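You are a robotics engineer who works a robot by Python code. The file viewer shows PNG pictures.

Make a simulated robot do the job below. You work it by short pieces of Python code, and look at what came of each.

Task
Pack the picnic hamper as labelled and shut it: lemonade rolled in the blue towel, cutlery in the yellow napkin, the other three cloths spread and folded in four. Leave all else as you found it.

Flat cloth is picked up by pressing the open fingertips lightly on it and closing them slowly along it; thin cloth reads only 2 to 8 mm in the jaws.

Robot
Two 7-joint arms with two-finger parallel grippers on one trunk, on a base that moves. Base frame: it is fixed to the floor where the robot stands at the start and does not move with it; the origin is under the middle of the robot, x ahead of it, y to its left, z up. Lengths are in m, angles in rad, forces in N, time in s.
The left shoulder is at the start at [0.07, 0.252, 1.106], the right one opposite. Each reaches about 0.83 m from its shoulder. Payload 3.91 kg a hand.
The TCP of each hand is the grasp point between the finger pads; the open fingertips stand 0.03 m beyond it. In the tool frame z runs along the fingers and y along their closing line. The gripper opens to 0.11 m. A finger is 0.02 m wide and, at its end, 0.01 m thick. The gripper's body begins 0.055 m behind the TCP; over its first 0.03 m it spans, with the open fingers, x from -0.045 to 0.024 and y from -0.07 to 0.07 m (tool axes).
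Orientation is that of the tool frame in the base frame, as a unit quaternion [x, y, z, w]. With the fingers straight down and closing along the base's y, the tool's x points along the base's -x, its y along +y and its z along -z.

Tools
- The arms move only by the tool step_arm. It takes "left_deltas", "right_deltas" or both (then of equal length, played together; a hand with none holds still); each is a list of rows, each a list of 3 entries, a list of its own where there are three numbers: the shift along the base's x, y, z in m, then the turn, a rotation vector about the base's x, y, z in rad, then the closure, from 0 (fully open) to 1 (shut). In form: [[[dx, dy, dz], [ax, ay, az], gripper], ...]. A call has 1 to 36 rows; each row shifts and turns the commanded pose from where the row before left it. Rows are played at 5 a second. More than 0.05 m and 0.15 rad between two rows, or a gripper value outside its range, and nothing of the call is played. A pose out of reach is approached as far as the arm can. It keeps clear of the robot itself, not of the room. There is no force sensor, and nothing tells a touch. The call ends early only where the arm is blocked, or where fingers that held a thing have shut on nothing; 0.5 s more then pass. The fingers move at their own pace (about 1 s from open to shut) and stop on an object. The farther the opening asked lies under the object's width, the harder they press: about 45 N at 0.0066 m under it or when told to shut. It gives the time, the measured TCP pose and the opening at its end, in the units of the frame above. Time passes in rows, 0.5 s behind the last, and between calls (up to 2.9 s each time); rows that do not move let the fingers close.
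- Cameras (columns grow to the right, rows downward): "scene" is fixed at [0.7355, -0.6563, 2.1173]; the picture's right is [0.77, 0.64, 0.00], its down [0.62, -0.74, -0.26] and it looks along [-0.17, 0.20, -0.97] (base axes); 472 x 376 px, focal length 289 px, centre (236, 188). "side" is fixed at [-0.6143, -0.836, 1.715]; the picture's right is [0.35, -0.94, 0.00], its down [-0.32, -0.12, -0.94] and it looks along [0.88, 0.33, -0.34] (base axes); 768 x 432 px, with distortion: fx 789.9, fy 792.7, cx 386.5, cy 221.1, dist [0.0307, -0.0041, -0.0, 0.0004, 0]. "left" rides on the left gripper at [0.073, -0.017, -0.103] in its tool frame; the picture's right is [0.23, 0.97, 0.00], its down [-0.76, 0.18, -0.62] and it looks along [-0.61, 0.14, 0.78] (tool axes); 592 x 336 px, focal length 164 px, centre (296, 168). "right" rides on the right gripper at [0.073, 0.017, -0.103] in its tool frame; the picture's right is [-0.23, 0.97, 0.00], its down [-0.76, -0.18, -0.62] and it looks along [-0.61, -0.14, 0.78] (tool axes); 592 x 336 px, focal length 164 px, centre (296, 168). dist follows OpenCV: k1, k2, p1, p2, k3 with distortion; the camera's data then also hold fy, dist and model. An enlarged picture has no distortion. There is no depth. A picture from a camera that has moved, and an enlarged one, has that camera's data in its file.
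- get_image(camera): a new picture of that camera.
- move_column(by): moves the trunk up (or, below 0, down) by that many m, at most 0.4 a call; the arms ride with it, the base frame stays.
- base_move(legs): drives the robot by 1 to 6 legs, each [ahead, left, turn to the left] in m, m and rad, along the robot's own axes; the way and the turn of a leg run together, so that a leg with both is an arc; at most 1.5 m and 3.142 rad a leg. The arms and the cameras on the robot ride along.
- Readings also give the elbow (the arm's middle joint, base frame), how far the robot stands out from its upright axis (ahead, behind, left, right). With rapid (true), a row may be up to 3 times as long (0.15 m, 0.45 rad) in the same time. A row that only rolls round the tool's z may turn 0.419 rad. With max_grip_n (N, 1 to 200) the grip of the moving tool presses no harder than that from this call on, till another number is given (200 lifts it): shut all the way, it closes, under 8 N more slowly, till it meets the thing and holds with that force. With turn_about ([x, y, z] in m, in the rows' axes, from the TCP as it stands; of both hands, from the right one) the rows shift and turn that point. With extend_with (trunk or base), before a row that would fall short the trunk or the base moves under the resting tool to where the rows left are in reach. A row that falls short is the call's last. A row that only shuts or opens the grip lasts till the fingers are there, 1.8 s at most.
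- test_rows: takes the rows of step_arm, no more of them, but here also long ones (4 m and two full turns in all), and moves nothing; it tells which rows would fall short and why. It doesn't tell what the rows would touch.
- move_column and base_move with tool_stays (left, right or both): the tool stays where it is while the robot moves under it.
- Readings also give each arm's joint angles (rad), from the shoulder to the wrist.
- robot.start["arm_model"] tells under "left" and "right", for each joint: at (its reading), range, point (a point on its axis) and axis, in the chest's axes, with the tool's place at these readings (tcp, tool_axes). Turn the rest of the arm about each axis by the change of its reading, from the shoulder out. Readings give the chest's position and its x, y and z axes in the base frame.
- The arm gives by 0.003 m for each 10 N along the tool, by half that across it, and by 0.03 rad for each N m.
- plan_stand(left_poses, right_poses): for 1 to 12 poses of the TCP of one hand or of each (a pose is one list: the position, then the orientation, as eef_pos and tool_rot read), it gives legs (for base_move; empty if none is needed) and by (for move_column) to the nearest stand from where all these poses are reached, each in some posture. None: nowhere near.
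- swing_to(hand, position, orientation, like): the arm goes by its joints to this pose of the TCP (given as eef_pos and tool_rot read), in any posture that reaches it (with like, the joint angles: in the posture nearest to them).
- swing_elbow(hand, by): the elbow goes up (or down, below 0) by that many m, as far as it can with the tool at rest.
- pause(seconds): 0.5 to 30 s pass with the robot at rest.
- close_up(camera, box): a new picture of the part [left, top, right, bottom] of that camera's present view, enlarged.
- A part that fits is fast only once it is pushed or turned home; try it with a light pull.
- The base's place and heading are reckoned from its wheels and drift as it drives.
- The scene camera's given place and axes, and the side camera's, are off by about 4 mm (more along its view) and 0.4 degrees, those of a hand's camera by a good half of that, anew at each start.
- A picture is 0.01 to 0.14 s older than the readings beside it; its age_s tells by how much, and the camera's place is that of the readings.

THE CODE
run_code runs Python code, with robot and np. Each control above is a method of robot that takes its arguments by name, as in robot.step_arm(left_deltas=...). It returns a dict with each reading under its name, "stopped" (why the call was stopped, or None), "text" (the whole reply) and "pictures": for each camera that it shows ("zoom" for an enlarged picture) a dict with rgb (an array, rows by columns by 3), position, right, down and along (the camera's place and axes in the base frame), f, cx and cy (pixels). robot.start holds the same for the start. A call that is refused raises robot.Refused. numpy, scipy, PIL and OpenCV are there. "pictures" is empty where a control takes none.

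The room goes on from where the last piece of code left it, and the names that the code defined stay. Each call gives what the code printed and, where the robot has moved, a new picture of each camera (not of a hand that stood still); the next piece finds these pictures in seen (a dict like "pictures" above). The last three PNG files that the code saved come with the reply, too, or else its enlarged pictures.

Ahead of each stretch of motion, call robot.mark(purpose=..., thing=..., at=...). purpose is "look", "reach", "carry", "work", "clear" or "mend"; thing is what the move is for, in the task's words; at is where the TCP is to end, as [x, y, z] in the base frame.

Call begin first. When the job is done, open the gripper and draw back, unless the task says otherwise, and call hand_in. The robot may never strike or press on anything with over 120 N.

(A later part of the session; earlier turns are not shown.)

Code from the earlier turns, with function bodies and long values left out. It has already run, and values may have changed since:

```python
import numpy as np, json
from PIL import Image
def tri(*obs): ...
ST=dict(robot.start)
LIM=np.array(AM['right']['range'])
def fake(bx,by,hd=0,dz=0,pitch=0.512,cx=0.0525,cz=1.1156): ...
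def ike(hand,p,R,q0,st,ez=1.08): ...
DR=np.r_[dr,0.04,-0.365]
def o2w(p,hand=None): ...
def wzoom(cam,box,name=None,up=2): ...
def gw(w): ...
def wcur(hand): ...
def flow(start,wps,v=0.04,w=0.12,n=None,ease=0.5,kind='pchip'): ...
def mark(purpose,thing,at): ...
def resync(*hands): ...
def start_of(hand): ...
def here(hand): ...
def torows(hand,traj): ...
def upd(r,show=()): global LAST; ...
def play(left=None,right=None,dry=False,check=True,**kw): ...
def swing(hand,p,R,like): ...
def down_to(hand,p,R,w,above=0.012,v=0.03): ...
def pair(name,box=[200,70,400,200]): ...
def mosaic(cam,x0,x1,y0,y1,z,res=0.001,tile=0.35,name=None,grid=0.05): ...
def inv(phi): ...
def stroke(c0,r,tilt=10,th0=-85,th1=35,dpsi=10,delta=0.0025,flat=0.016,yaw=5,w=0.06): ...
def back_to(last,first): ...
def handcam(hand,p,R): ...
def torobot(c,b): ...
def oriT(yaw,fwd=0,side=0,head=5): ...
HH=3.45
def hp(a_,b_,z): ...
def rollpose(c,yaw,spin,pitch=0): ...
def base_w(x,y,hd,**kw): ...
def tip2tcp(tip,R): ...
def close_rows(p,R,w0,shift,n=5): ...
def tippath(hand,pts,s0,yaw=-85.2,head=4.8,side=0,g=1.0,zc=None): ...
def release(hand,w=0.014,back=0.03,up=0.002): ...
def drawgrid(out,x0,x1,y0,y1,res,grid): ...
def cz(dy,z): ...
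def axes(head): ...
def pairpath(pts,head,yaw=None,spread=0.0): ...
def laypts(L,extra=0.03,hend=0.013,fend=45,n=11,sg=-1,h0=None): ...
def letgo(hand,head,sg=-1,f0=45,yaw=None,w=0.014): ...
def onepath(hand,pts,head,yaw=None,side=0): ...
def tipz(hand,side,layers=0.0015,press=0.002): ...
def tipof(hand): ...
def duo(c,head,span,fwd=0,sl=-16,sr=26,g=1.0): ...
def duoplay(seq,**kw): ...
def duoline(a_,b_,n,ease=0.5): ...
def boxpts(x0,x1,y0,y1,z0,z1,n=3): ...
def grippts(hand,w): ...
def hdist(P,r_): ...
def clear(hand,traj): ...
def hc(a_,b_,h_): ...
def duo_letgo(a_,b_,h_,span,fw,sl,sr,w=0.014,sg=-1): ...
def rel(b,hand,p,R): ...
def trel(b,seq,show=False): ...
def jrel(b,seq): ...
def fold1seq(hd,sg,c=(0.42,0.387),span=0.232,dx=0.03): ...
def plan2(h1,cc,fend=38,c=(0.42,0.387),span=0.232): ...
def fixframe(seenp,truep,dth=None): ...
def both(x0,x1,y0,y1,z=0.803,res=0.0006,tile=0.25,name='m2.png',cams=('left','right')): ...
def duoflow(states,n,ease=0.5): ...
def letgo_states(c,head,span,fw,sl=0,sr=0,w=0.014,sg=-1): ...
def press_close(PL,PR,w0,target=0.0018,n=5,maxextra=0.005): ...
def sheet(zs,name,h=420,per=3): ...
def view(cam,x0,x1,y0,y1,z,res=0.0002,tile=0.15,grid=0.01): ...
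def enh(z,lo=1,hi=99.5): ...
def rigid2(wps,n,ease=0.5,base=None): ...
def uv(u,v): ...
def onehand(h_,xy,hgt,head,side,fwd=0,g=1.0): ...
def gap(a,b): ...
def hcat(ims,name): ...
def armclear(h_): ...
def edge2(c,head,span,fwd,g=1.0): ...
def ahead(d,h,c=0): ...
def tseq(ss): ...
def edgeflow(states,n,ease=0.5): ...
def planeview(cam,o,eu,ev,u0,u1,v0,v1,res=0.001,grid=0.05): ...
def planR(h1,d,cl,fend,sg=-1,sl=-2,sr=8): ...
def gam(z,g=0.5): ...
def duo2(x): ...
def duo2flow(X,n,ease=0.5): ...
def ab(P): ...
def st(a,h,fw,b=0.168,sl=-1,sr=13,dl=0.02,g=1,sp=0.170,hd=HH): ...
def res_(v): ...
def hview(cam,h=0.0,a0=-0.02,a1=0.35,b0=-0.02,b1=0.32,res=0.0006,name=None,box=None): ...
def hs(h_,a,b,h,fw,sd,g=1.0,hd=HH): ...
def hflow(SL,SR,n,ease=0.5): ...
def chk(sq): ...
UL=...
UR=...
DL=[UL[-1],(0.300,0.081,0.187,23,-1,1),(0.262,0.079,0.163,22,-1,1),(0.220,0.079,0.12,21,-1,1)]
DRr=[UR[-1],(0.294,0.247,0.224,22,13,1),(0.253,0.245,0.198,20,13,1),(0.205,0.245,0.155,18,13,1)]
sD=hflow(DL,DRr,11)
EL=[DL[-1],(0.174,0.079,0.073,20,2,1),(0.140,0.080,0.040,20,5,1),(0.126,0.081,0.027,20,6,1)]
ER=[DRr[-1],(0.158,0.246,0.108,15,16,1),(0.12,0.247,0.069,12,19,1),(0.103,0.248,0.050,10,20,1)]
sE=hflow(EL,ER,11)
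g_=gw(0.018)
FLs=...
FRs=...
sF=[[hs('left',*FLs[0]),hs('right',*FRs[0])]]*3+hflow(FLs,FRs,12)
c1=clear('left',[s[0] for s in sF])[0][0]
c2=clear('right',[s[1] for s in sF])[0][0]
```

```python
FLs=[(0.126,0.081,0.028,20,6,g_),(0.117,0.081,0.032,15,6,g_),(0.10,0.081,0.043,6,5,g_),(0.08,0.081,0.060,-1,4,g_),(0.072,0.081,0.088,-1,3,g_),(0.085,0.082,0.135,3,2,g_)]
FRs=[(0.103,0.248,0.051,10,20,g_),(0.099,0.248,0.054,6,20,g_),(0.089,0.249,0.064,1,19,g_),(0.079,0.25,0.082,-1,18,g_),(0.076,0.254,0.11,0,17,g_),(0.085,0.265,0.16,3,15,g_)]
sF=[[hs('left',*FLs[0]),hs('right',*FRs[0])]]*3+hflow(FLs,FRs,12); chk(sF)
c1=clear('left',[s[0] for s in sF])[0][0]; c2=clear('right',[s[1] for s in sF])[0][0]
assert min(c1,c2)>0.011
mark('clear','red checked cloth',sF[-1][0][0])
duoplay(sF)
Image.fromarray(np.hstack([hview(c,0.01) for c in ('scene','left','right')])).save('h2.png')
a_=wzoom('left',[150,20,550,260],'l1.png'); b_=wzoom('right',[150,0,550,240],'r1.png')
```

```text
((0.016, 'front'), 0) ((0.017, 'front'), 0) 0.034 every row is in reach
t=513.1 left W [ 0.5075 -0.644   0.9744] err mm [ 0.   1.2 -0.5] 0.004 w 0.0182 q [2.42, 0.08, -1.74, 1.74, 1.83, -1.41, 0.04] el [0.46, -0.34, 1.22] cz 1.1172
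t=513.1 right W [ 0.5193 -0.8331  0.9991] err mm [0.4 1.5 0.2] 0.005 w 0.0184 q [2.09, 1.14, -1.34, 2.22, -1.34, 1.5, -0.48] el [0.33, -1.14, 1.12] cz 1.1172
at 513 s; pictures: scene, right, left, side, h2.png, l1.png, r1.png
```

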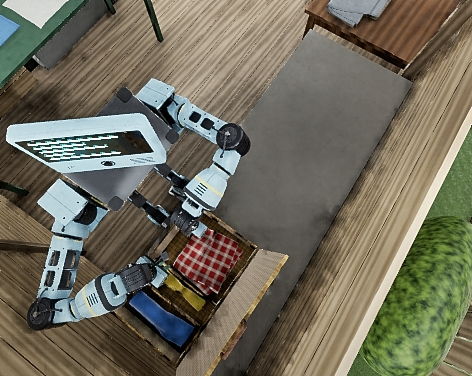

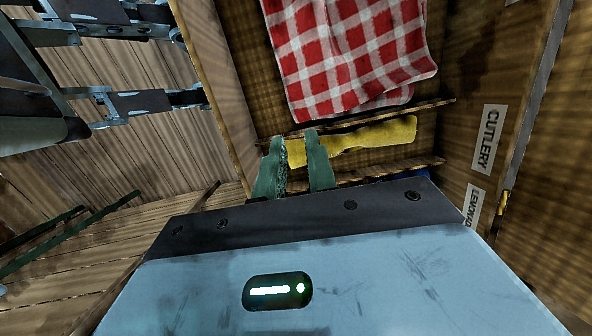

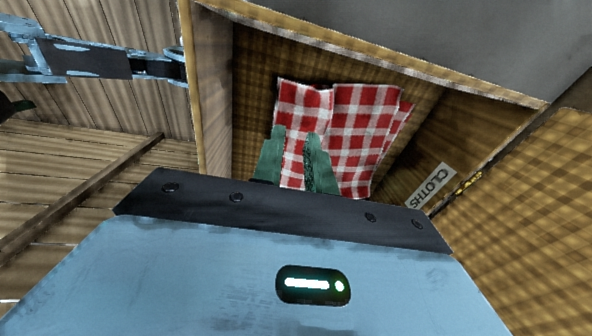

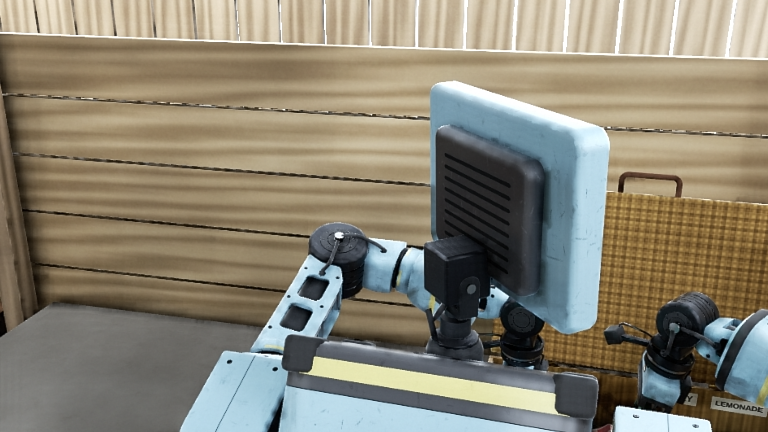

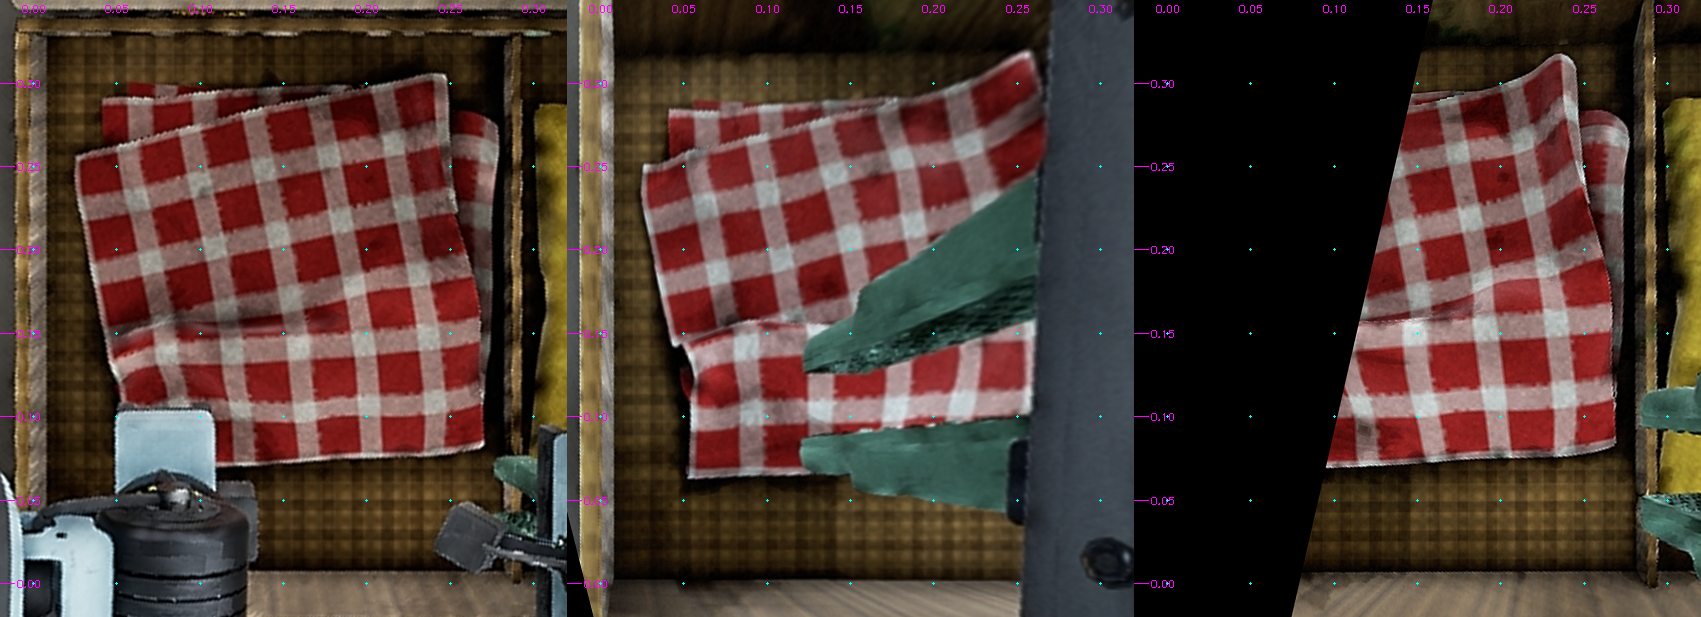

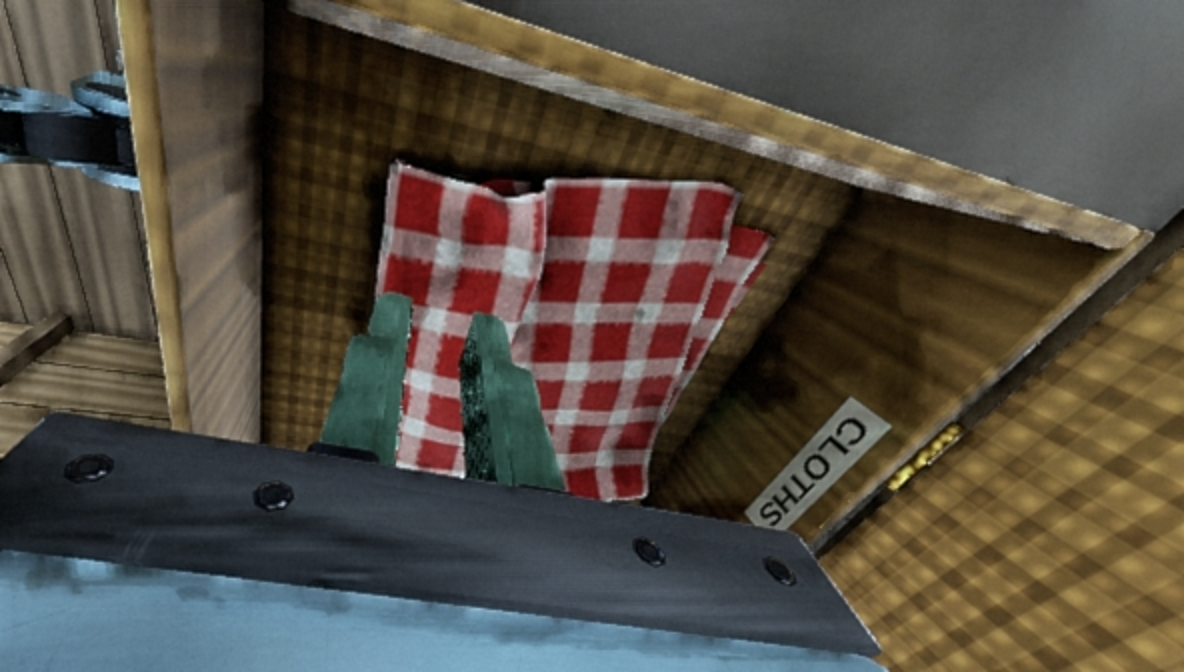

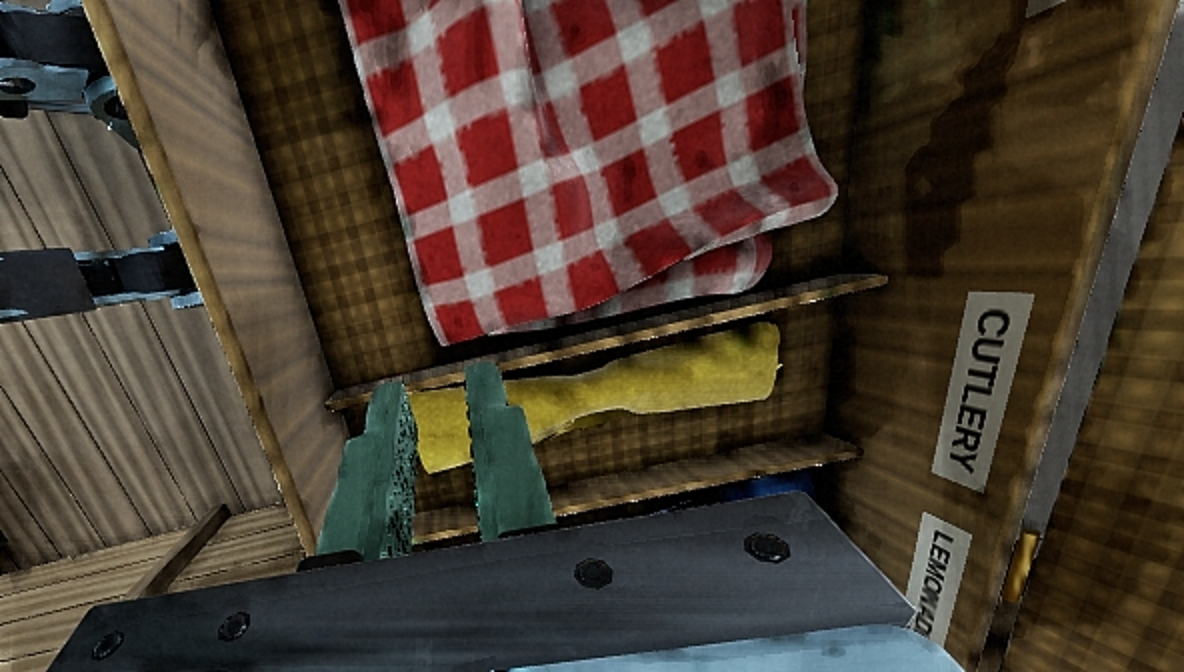

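```python
d_=wzoom('side',[600,155,700,215],'d1.png',2)
s_=wzoom('scene',[195,315,265,375],'s1.png',2)
print(d_['rgb'].shape,s_['rgb'].shape,d_['f'],s_['f'])
```

```text
(435, 768, 3) (376, 472, 3) 5763.8 1812.8
at 513 s; pictures: d1.png, s1.png
```

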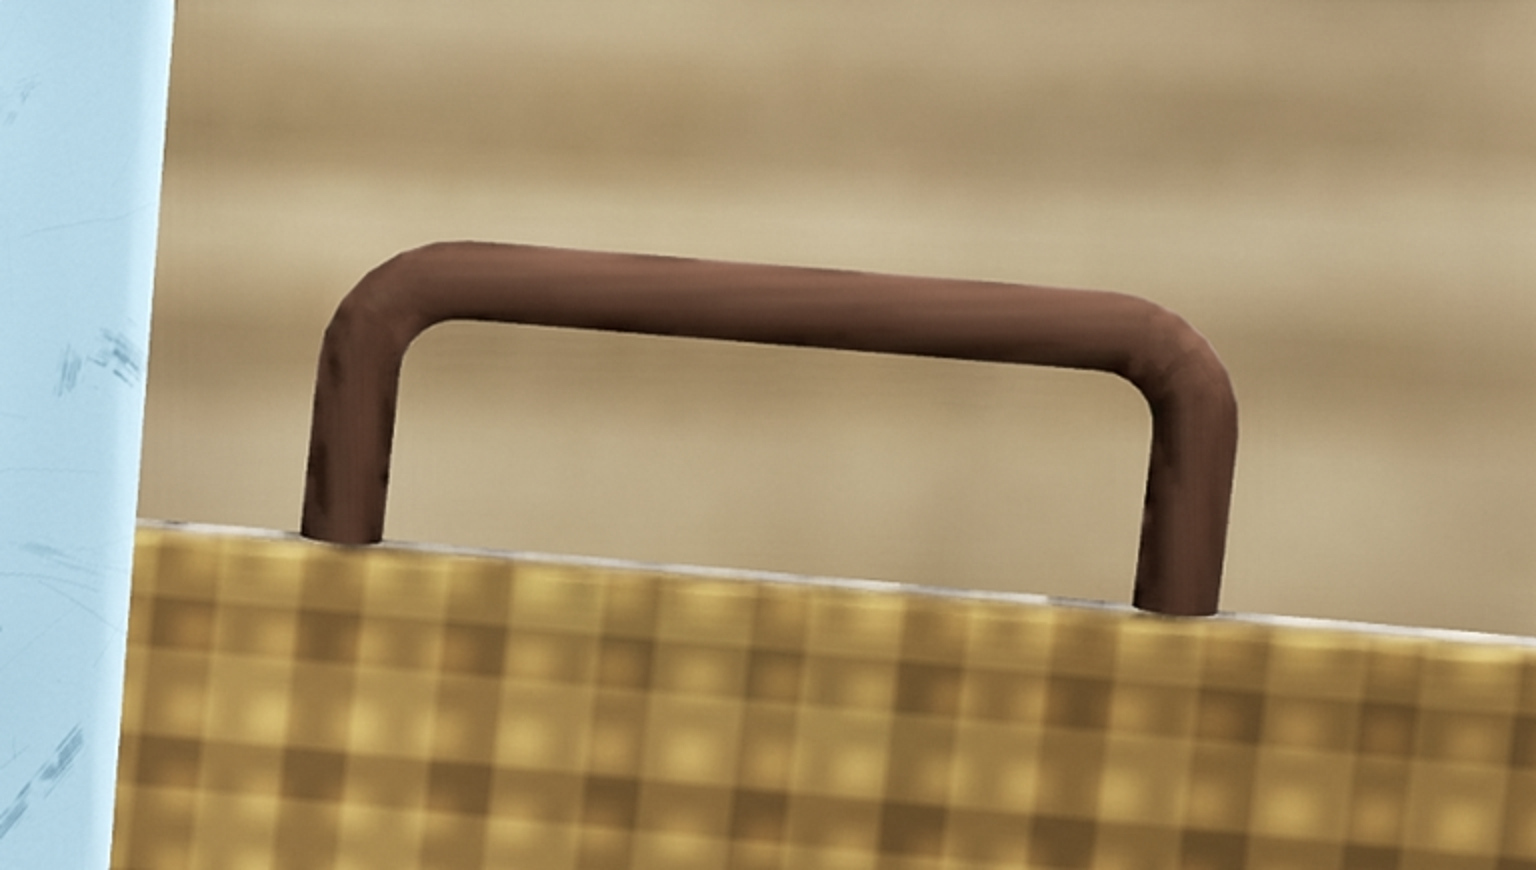

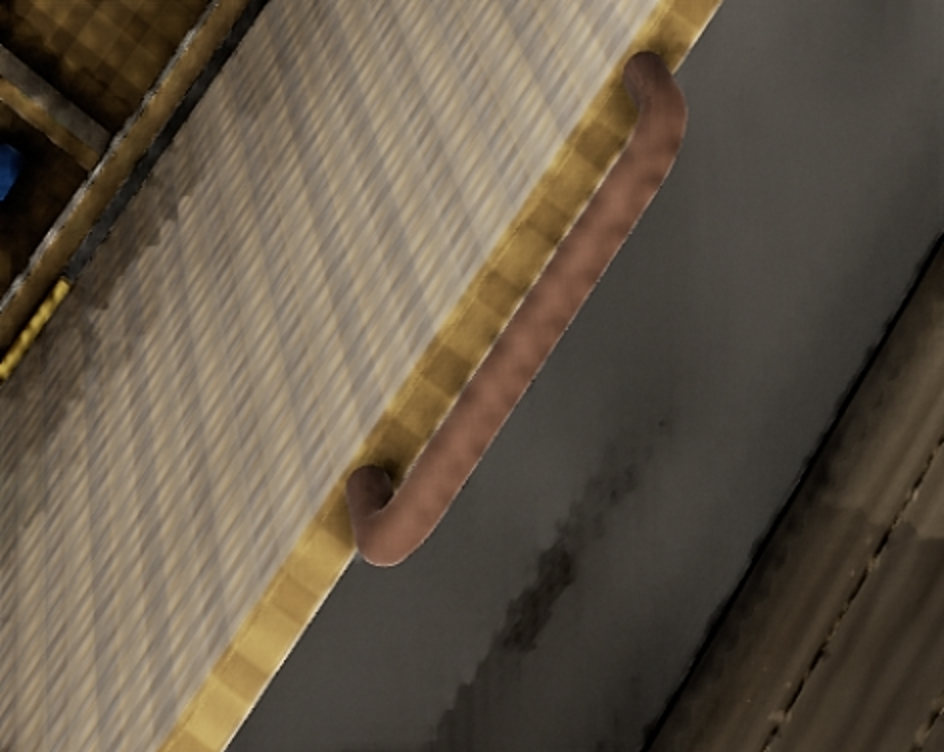

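```python
def T2(o1,o2): 
    X,r=tri((d_,o1[0]/2,o1[1]/2),(s_,o2[0]/2,o2[1]/2)); return X,r
for nm,o1,o2 in [('footL',(342,536),(647,73)),('footR',(1176,607),(368,487)),('cornerL',(365,273),(672,118)),('cornerR',(1200,338),(378,556))]:
    X,r=T2(o1,o2); q=ab(X); print(nm,X,r,'a,b',q[:2].round(4),'z',X[2])
d2=wzoom('side',[620,340,768,425],'d2.png',2)
s2=wzoom('scene',[165,240,300,376],'s2.png',2)
```

```text
footL [ 0.8384 -0.7549  1.2646] [0.0001, 0.0001] a,b [0.4072 0.2125] z 1.2646
footR [ 0.8439 -0.8544  1.265 ] [0.0002, 0.0002] a,b [0.4067 0.3121] z 1.265
cornerL [ 0.8437 -0.7542  1.2978] [0.0001, 0.0001] a,b [0.4125 0.2121] z 1.2978
cornerR [ 0.849  -0.854   1.2984] [0.0006, 0.0006] a,b [0.4118 0.312 ] z 1.2984
at 513 s; pictures: d2.png, s2.png
```

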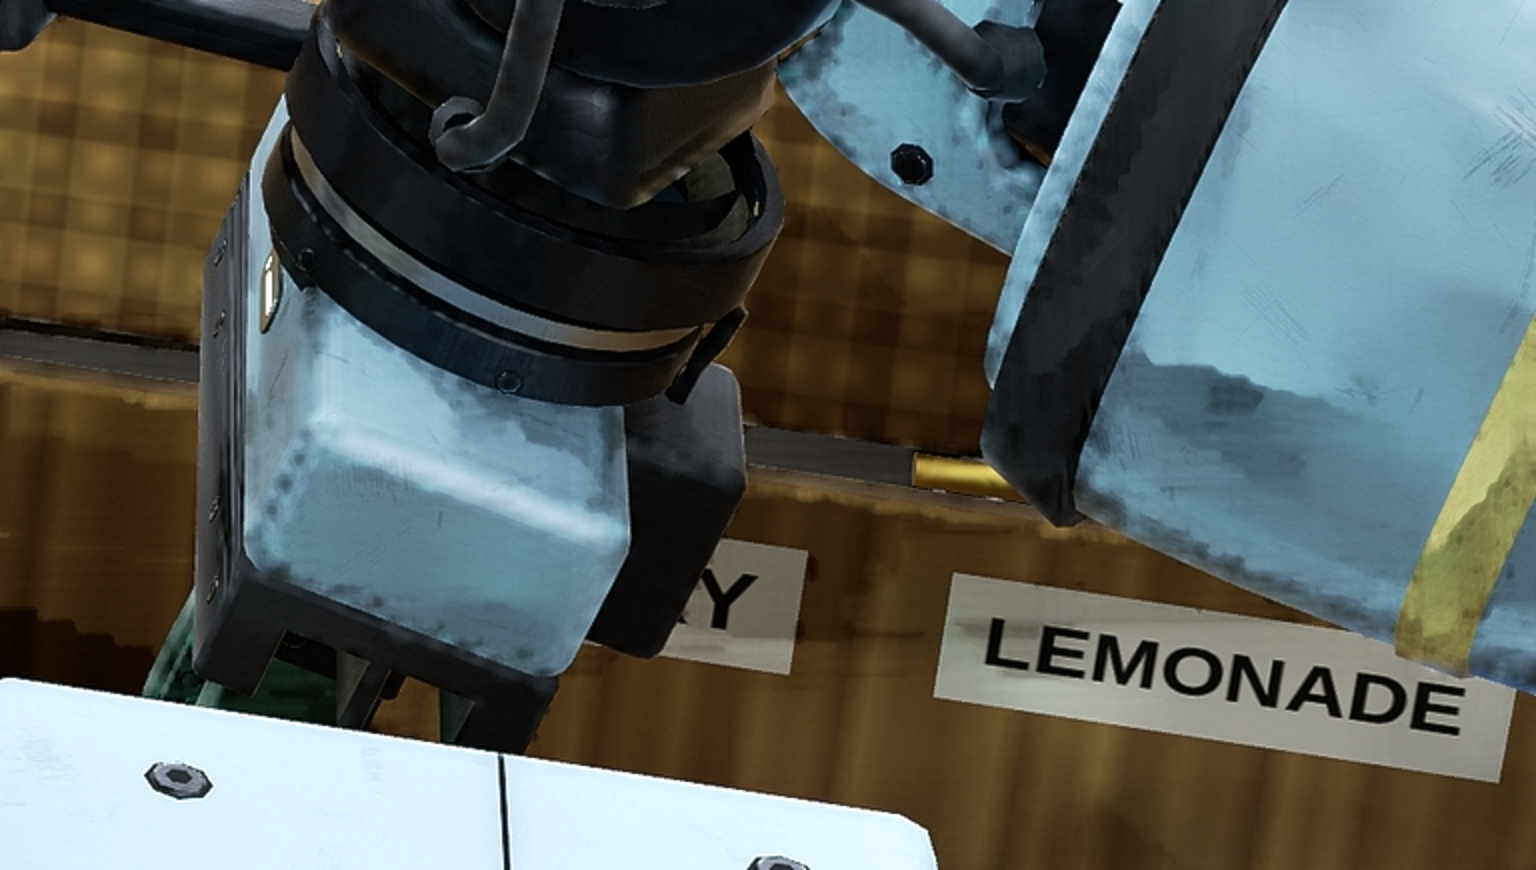

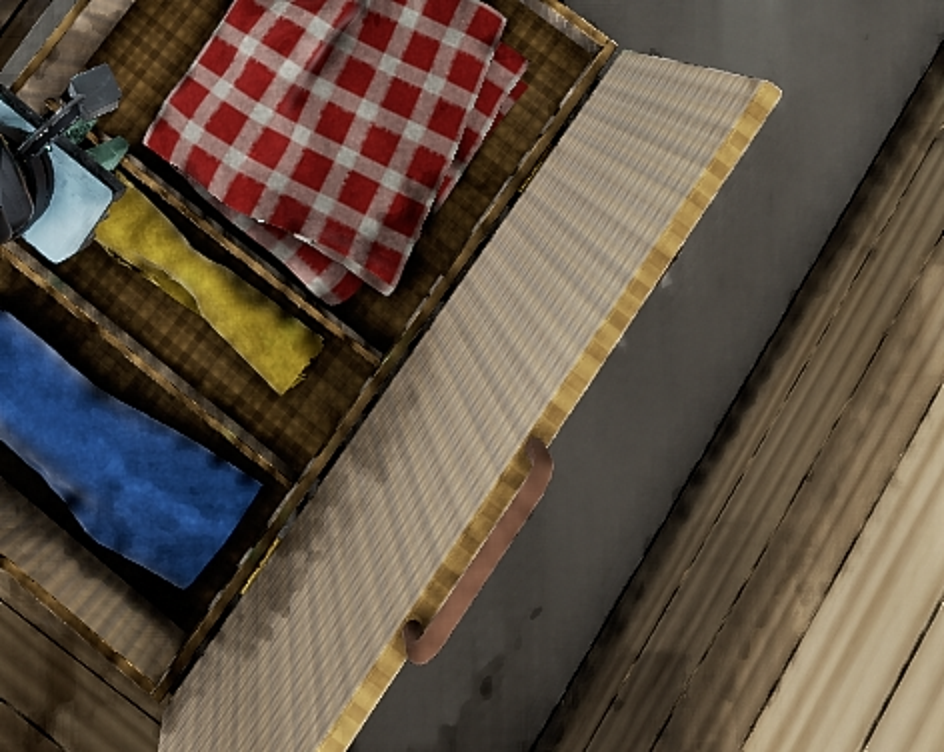

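```python
HA,HZ=0.339,0.9315; BA,BZ,BB=0.4122,1.298,0.262
LR=np.hypot(BA-HA,BZ-HZ); TH0=np.degrees(np.arctan2(BZ-HZ,HA-BA)); print(LR,TH0)
def barpose(th,lean,g=1.0,depth=0.012,b=BB,back=0.0,dr=0.0):
    "bar at opening angle th (deg, 0 = shut); the bar lies depth inside the fingertips"
    a=HA-(LR+dr)*np.cos(np.radians(th)); z=HZ+(LR+dr)*np.sin(np.radians(th)); Q=oriT(HH-90,lean,0,HH)
    return (hp(a,b,z)+Q.apply([0,0,depth-0.03-back]),Q,g)
```

```text
0.37373853159662307 101.29489973586668
at 513 s; pictures: none, as the robot has not moved
```

```python
def arc_ik(bx,by,l0,l1,ez=1.12):
    st_=fake(bx,by,0.06); q=np.array(ST['right_joint angles']); out=[]
    # get to the start
    p0,R0_,_=here('right'); p1,R1_,_=barpose(TH0,l0)
    for p,R,_ in flow((p0,R0_,1),[(p1,R1_,1)]): q,e,pts=ike('right',p,R,q,st_,ez)
    for u in np.linspace(0,1,9):
        p,R,_=barpose(TH0*(1-u),l0+(l1-l0)*u); q,e,pts=ike('right',p,R,q,st_,ez)
        out.append((round(e,4),q.round(2).tolist(),pts[3].round(2).tolist(),round(np.linalg.norm(pts[5]-pts[1]),3)))
    return out
print(LIM); print(ST['robot x, y, heading'],o2w([*ST['robot x, y, heading'][:2],0]),ST['robot x, y, heading'][2]+DR[2])
for cfg in [(0.087,-0.618,72,-12),(0.087,-0.618,60,-12),(0.01,-0.57,75,5)]:
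    print(cfg)
    for o in arc_ik(*cfg): print('  ',o)
```

```text
[[-1.15192  2.96706]
 [-0.40143  2.56563]
 [-2.56563  2.56563]
 [ 0.03491  2.51327]
 [-2.86234  2.86234]
 [-2.00713  2.00713]
 [-3.00197  3.00197]]
[0.0734, -0.5977, 0.028] [ 0.0874499  -0.61794803  0.        ] 0.06518829609335407
(0.087, -0.618, 72, -12)
   (np.float64(0.0), [2.05, 0.31, -0.54, 1.31, -2.73, 1.42, -1.16], [0.5, -0.93, 1.12], np.float64(0.544))
   (np.float64(0.0), [2.04, 0.22, -0.33, 1.5, -2.79, 1.86, -1.25], [0.5, -0.91, 1.12], np.float64(0.509))
   (np.float64(0.0002), [2.23, 0.51, -0.67, 1.67, -2.23, 2.01, -0.87], [0.47, -0.99, 1.17], np.float64(0.475))
   (np.float64(0.0003), [2.43, 0.71, -0.94, 1.83, -1.76, 2.01, -0.58], [0.43, -1.05, 1.21], np.float64(0.438))
   (np.float64(0.0003), [2.5, 0.82, -1.05, 2.01, -1.44, 2.01, -0.38], [0.4, -1.08, 1.22], np.float64(0.395))
   (np.float64(0.0003), [2.43, 0.89, -1.03, 2.19, -1.22, 2.01, -0.2], [0.4, -1.09, 1.2], np.float64(0.348))
   (np.float64(0.0001), [2.21, 0.92, -0.93, 2.35, -1.12, 2.01, -0.05], [0.4, -1.1, 1.15], np.float64(0.302))
   (np.float64(0.0), [2.08, 1.01, -1.08, 2.46, -1.15, 1.87, -0.05], [0.39, -1.12, 1.12], np.float64(0.271))
   (np.float64(0.0), [2.15, 1.06, -1.53, 2.45, -1.27, 1.65, -0.17], [0.38, -1.13, 1.12], np.float64(0.276))
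(0.087, -0.618, 60, -12)
   (np.float64(0.0001), [2.13, 0.14, -0.32, 1.09, -2.86, 1.6, -1.36], [0.5, -0.88, 1.15], np.float64(0.579))
   (np.float64(0.0001), [2.13, 0.13, -0.24, 1.3, -2.86, 1.99, -1.35], [0.5, -0.88, 1.15], np.float64(0.545))
   (np.float64(0.0003), [2.36, 0.53, -0.82, 1.51, -2.04, 2.01, -0.84], [0.46, -1.0, 1.21], np.float64(0.508))
   (np.float64(0.0003), [2.51, 0.7, -1.05, 1.71, -1.63, 2.01, -0.6], [0.42, -1.04, 1.23], np.float64(0.465))
   (np.float64(0.0003), [2.56, 0.81, -1.13, 1.92, -1.35, 2.01, -0.4], [0.4, -1.07, 1.23], np.float64(0.416))
   (np.float64(0.0003), [2.46, 0.88, -1.08, 2.13, -1.17, 2.01, -0.21], [0.4, -1.09, 1.2], np.float64(0.363))
   (np.float64(0.0001), [2.22, 0.92, -0.96, 2.32, -1.09, 2.01, -0.06], [0.4, -1.1, 1.15], np.float64(0.312))
   (np.float64(0.0), [2.08, 1.01, -1.09, 2.44, -1.14, 1.87, -0.06], [0.39, -1.12, 1.12], np.float64(0.276))
   (np.float64(0.0), [2.15, 1.06, -1.53, 2.45, -1.27, 1.65, -0.17], [0.38, -1.13, 1.12], np.float64(0.276))
(0.01, -0.57, 75, 5)
   (np.float64(0.0001), [2.09, 0.19, -0.29, 0.89, -2.86, 1.12, -1.46], [0.43, -0.85, 1.14], np.float64(0.603))
   (np.float64(0.0), [2.04, 0.22, -0.22, 1.23, -2.86, 1.56, -1.44], [0.43, -0.86, 1.12], np.float64(0.557))
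   (np.float64(0.0), [2.04, 0.33, -0.31, 1.49, -2.68, 1.9, -1.29], [0.42, -0.9, 1.12], np.float64(0.511))
   (np.float64(0.0001), [2.13, 0.63, -0.59, 1.72, -2.19, 2.01, -0.94], [0.38, -0.98, 1.14], np.float64(0.463))
   (np.float64(0.0001), [2.21, 0.84, -0.78, 1.94, -1.82, 2.01, -0.68], [0.34, -1.04, 1.16], np.float64(0.413))
   (np.float64(0.0001), [2.18, 0.97, -0.83, 2.13, -1.6, 2.01, -0.51], [0.31, -1.07, 1.15], np.float64(0.362))
   (np.float64(0.0), [2.05, 1.07, -0.84, 2.3, -1.49, 1.97, -0.4], [0.29, -1.09, 1.12], np.float64(0.317))
   (np.float64(0.0), [2.1, 1.2, -1.15, 2.41, -1.47, 1.77, -0.37], [0.26, -1.11, 1.12], np.float64(0.287))
   (np.float64(0.0), [2.18, 1.23, -1.55, 2.4, -1.55, 1.59, -0.4], [0.25, -1.11, 1.12], np.float64(0.29))
at 513 s; pictures: none, as the robot has not moved
```

```python
pre_=barpose(TH0,78,gw(0.03),back=0.085)
midR=hs('right',0.16,0.265,0.36,40,6,gw(0.025))
tr=flow(here('right'),[midR,pre_],n=20)
eL_=hs('left',0.205,0.078,0.019,0,12,gw(0.014)); mL_=hs('left',0.18,0.08,0.085,1,8,gw(0.016))
tl=flow(here('left'),[mL_,eL_],n=16); tl=tl+[tl[-1]]*4
sq=list(zip(tl,tr)); chk(sq); print(len(tr),len(tl)); print(clear('left',[hs('left',0.205,0.078,0.008,0,12),hs('left',0.243,0.09,0.008,0,12)]))
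play(left=tl,right=tr,dry=True)
```

```text
((0.037, 'left'), 15) ((0.099, 'front'), 0) 0.033 every row is in reach
20 20
((0.015, 'back'), 1)
20 rows: every row is in reach
at 513 s; pictures: scene, side
```

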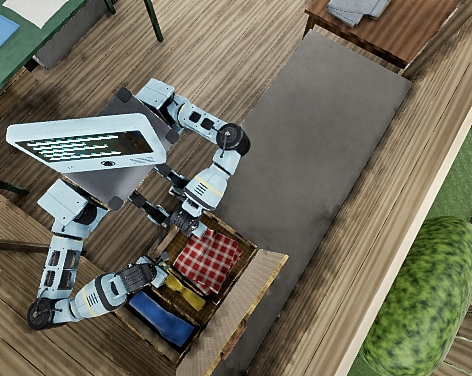

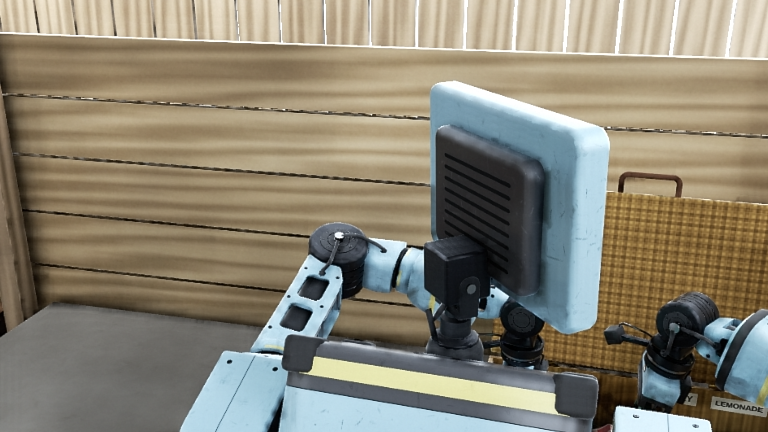

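```python
eL_=hs('left',0.205,0.078,0.017,6,12,gw(0.014)); mL_=hs('left',0.18,0.08,0.085,5,8,gw(0.016))
tl=flow(here('left'),[mL_,eL_],n=18); tl=tl+[tl[-1]]*2
print(clear('left',tl),clear('left',[hs('left',0.205,0.078,0.006,6,12),hs('left',0.243,0.09,0.006,6,12)]),min(gap(a,b)[0] for a,b in zip(tl,tr)))
mark('reach','red checked cloth',eL_[0])
play(left=tl,right=tr)
print(ab(tipof('left')),ab(wcur('left')[0]+wcur('left')[1].apply([0,0,0.03])),armclear('left'),armclear('right'))
Image.fromarray(np.hstack([hview(c,0.005) for c in ('scene','left')])).save('h1.png')
b_=wzoom('right',[170,20,430,200],'r1.png')
```

```text
((0.03, 'left'), 17) ((0.019, 'left'), 0) 0.034
t=517.7 left W [ 0.6257 -0.6382  0.8555] err mm [-0.2  1.  -0.6] 0.010 w 0.0151 q [2.2, -0.14, -1.96, 1.19, 1.67, -1.4, -0.27] el [0.47, -0.41, 1.13] cz 1.1175
t=517.7 right W [ 0.7463 -0.808   1.3197] err mm [0.5 2.1 0.3] 0.001 w 0.0304 q [2.45, 0.76, -1.3, 1.76, -2.35, 1.28, -0.56] el [0.4, -1.05, 1.21] cz 1.1175
[0.205 0.078 0.017] [0.20503703 0.07722392 0.01632875] ((0.076, 'left'), array([ 0.473, -0.416,  1.134]), array([ 0.607, -0.678,  1.042])) ((0.215, 'front'), array([ 0.429, -1.061,  1.21 ]), array([ 0.555, -0.819,  1.354]))
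at 518 s; pictures: scene, right, left, side, h1.png, r1.png
```

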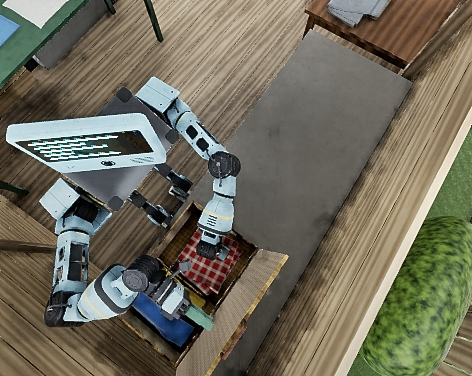

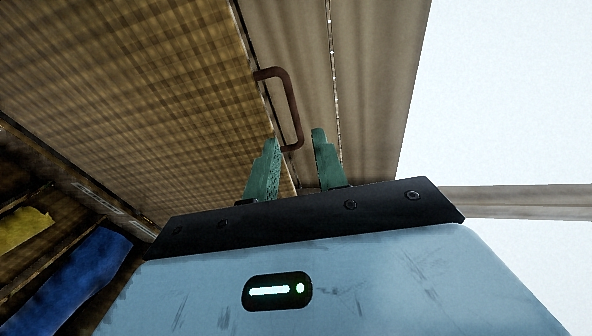

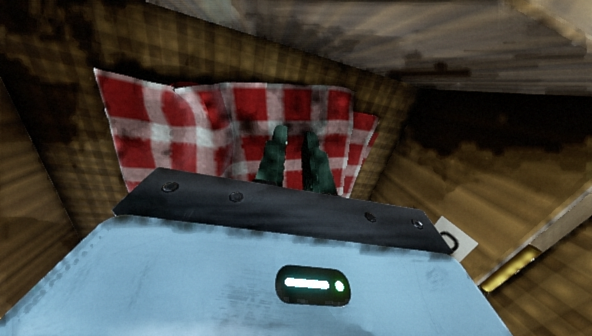

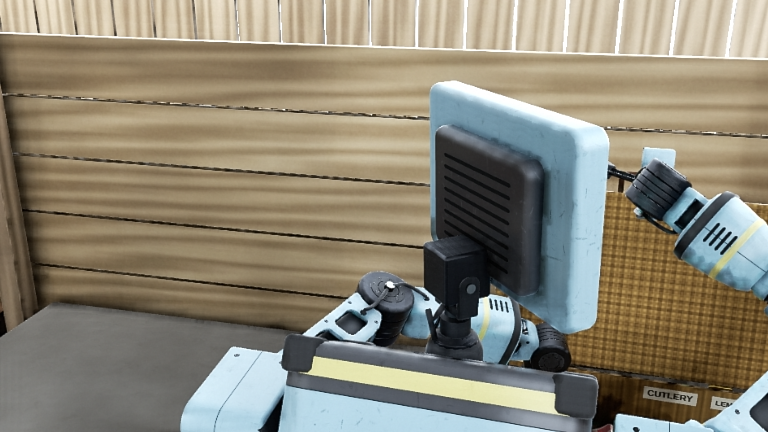

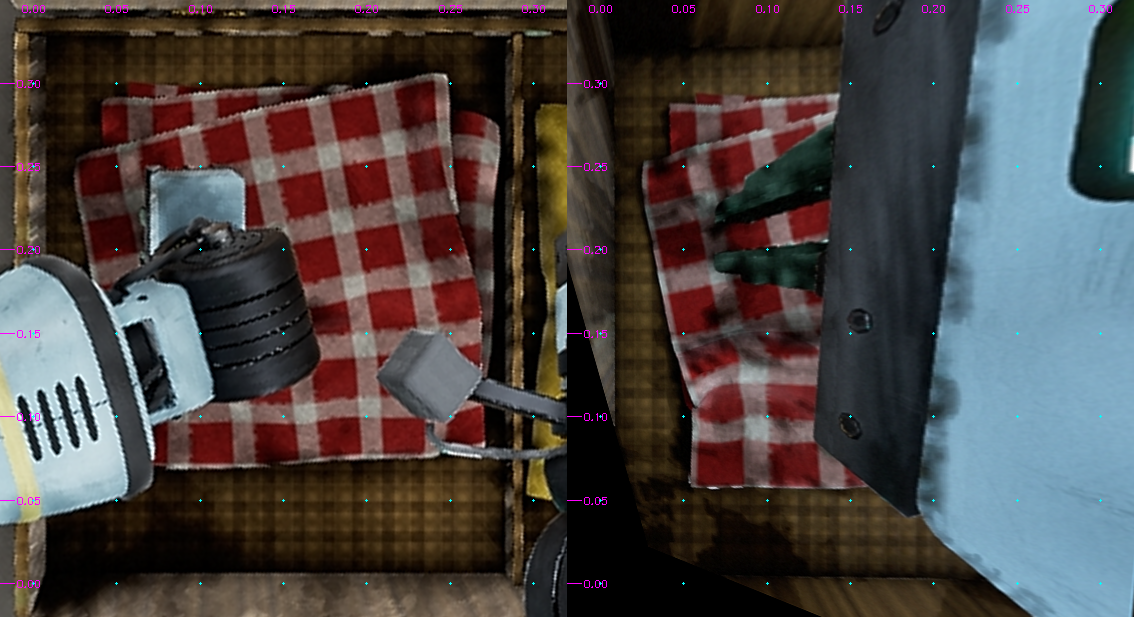

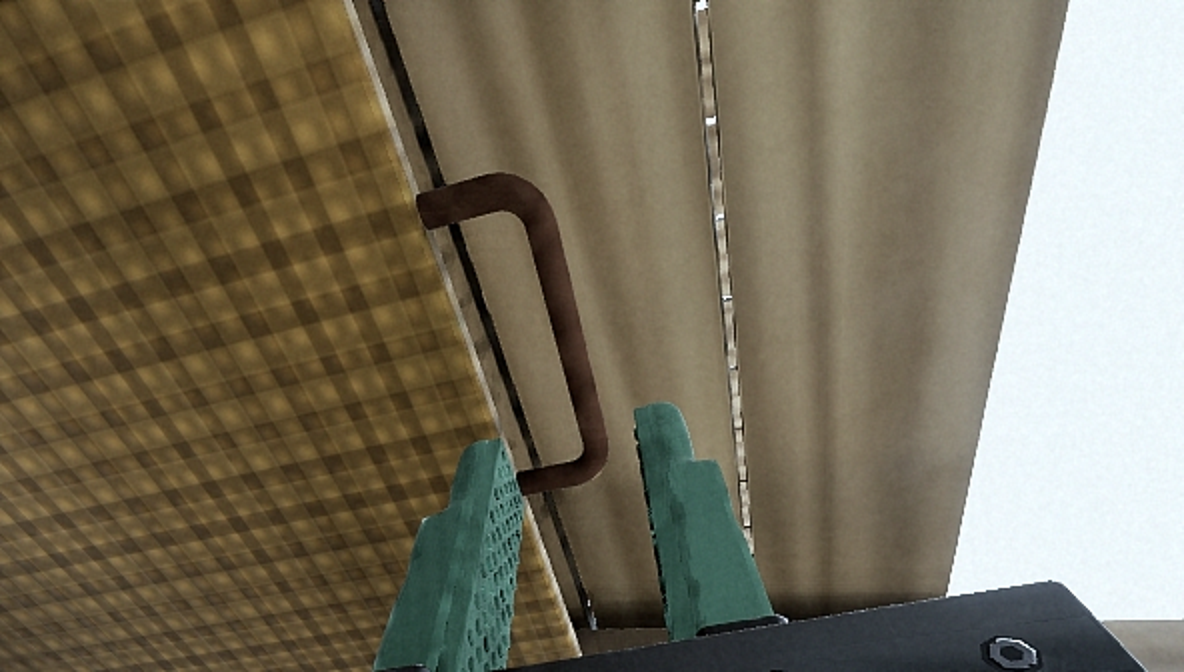

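```python
mark('work','red checked cloth',hs('left',0.242,0.09,0.009,6,12)[0])
h_=0.011; g_=gw(0.014)
for it in range(4):
    P_=hs('left',0.205,0.078,h_,6,12,g_); play(left=[P_])
    e_=wcur('left')[0][2]-P_[0][2]; print(h_,round(e_,4))
    if e_>0.0005: break
    h_-=0.0025
h_-=max(0,0.0012-e_)
t=[hs('left',0.205+0.036*u,0.078+0.012*u,h_,6,12,g_,hd=HH-6*u) for u in (0.1,0.25,0.42,0.6,0.78,0.92,1.0)]
print(clear('left',t))
if e_>0.0005: play(left=t)
Image.fromarray(np.hstack([hview(c,0.005) for c in ('scene','left')])).save('h2.png')
a_=wzoom('left',[60,20,460,240],'l1.png')
```

```text
t=518.2 left W [ 0.6264 -0.6383  0.8503] err mm [0.5 0.9 0.2] 0.006 w 0.0151 q [2.18, -0.14, -1.97, 1.18, 1.67, -1.4, -0.28] el [0.46, -0.41, 1.13] cz 1.1174
0.011 0.0002
t=518.9 left W [ 0.6264 -0.6383  0.847 ] err mm [ 0.5  0.9 -0.6] 0.006 w 0.014 q [2.18, -0.14, -1.97, 1.17, 1.67, -1.4, -0.28] el [0.46, -0.41, 1.13] cz 1.1175
0.008499999999999999 -0.0006
t=519.3 left W [ 0.6265 -0.6384  0.8465] err mm [0.6 0.8 1.4] 0.006 w 0.014 q [2.18, -0.14, -1.97, 1.17, 1.67, -1.4, -0.28] el [0.46, -0.41, 1.13] cz 1.1175
0.005999999999999998 0.0014
((0.019, 'left'), 0)
t=521.1 left W [ 0.6612 -0.647   0.8461] err mm [-0.6  1.7  1. ] 0.007 w 0.0142 q [2.13, -0.22, -1.96, 0.94, 1.65, -1.41, -0.52] el [0.46, -0.44, 1.11] cz 1.1175
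at 521 s; pictures: scene, left, side, h2.png, l1.png
```

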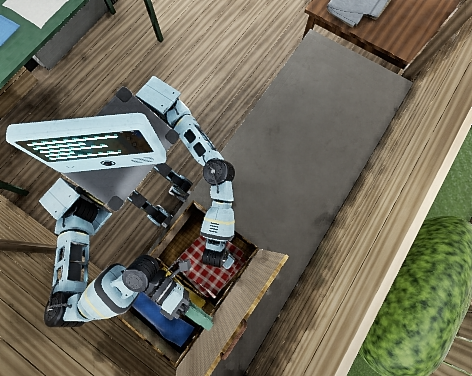

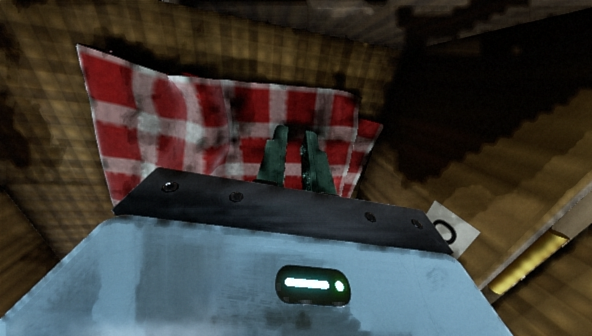

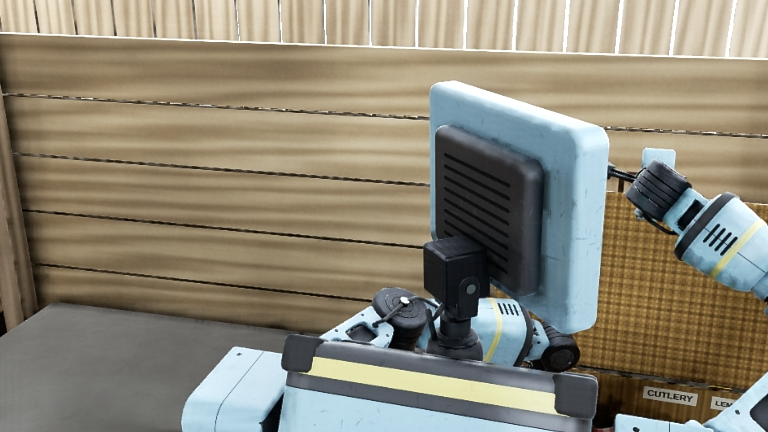

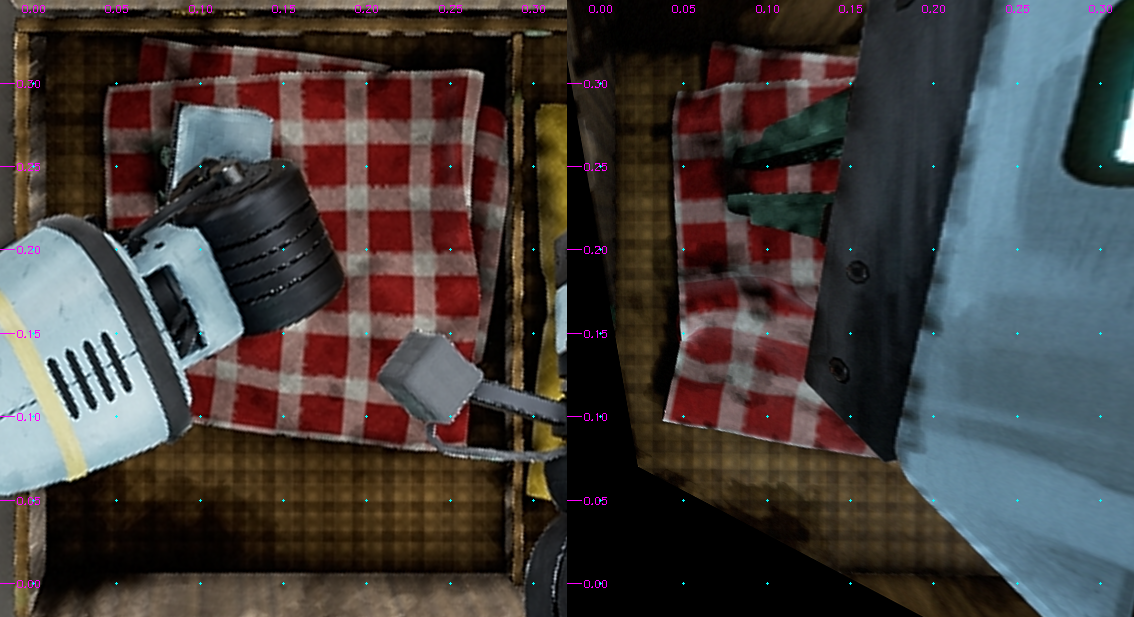

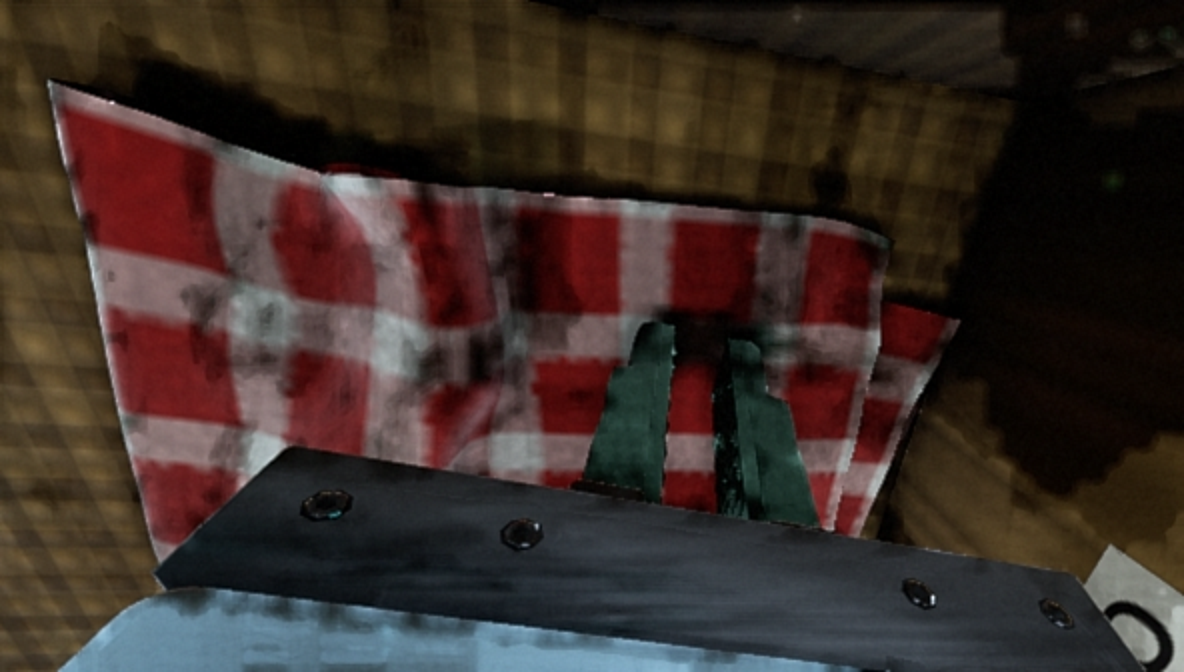

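```python
mark('mend','red checked cloth',hs('left',0.214,0.087,h_,6,12)[0])
t=[hs('left',0.241-0.027*u,0.090-0.003*u,h_,6,12,g_,hd=HH-6+4.5*u) for u in (0.12,0.33,0.58,0.82,1.0)]
t+=[hs('left',0.214,0.087,h_+dh,6,12,g_,hd=HH-1.5) for dh in (0.004,0.016,0.032)]
print(clear('left',t)); play(left=t)
Image.fromarray(np.hstack([hview(c,0.003,a0=0.03,b1=0.30,res=0.0004) for c in ('scene','left')])).save('h1.png')
a_=wzoom('left',[100,20,460,220],'l1.png')
```

```text
((0.02, 'left'), 0)
t=523.1 left W [ 0.6351 -0.6464  0.8764] err mm [-0.1  1.2 -0.7] 0.006 w 0.014 q [2.22, -0.16, -1.93, 1.13, 1.69, -1.45, -0.34] el [0.46, -0.42, 1.14] cz 1.1164
at 523 s; pictures: scene, left, side, h1.png, l1.png
```

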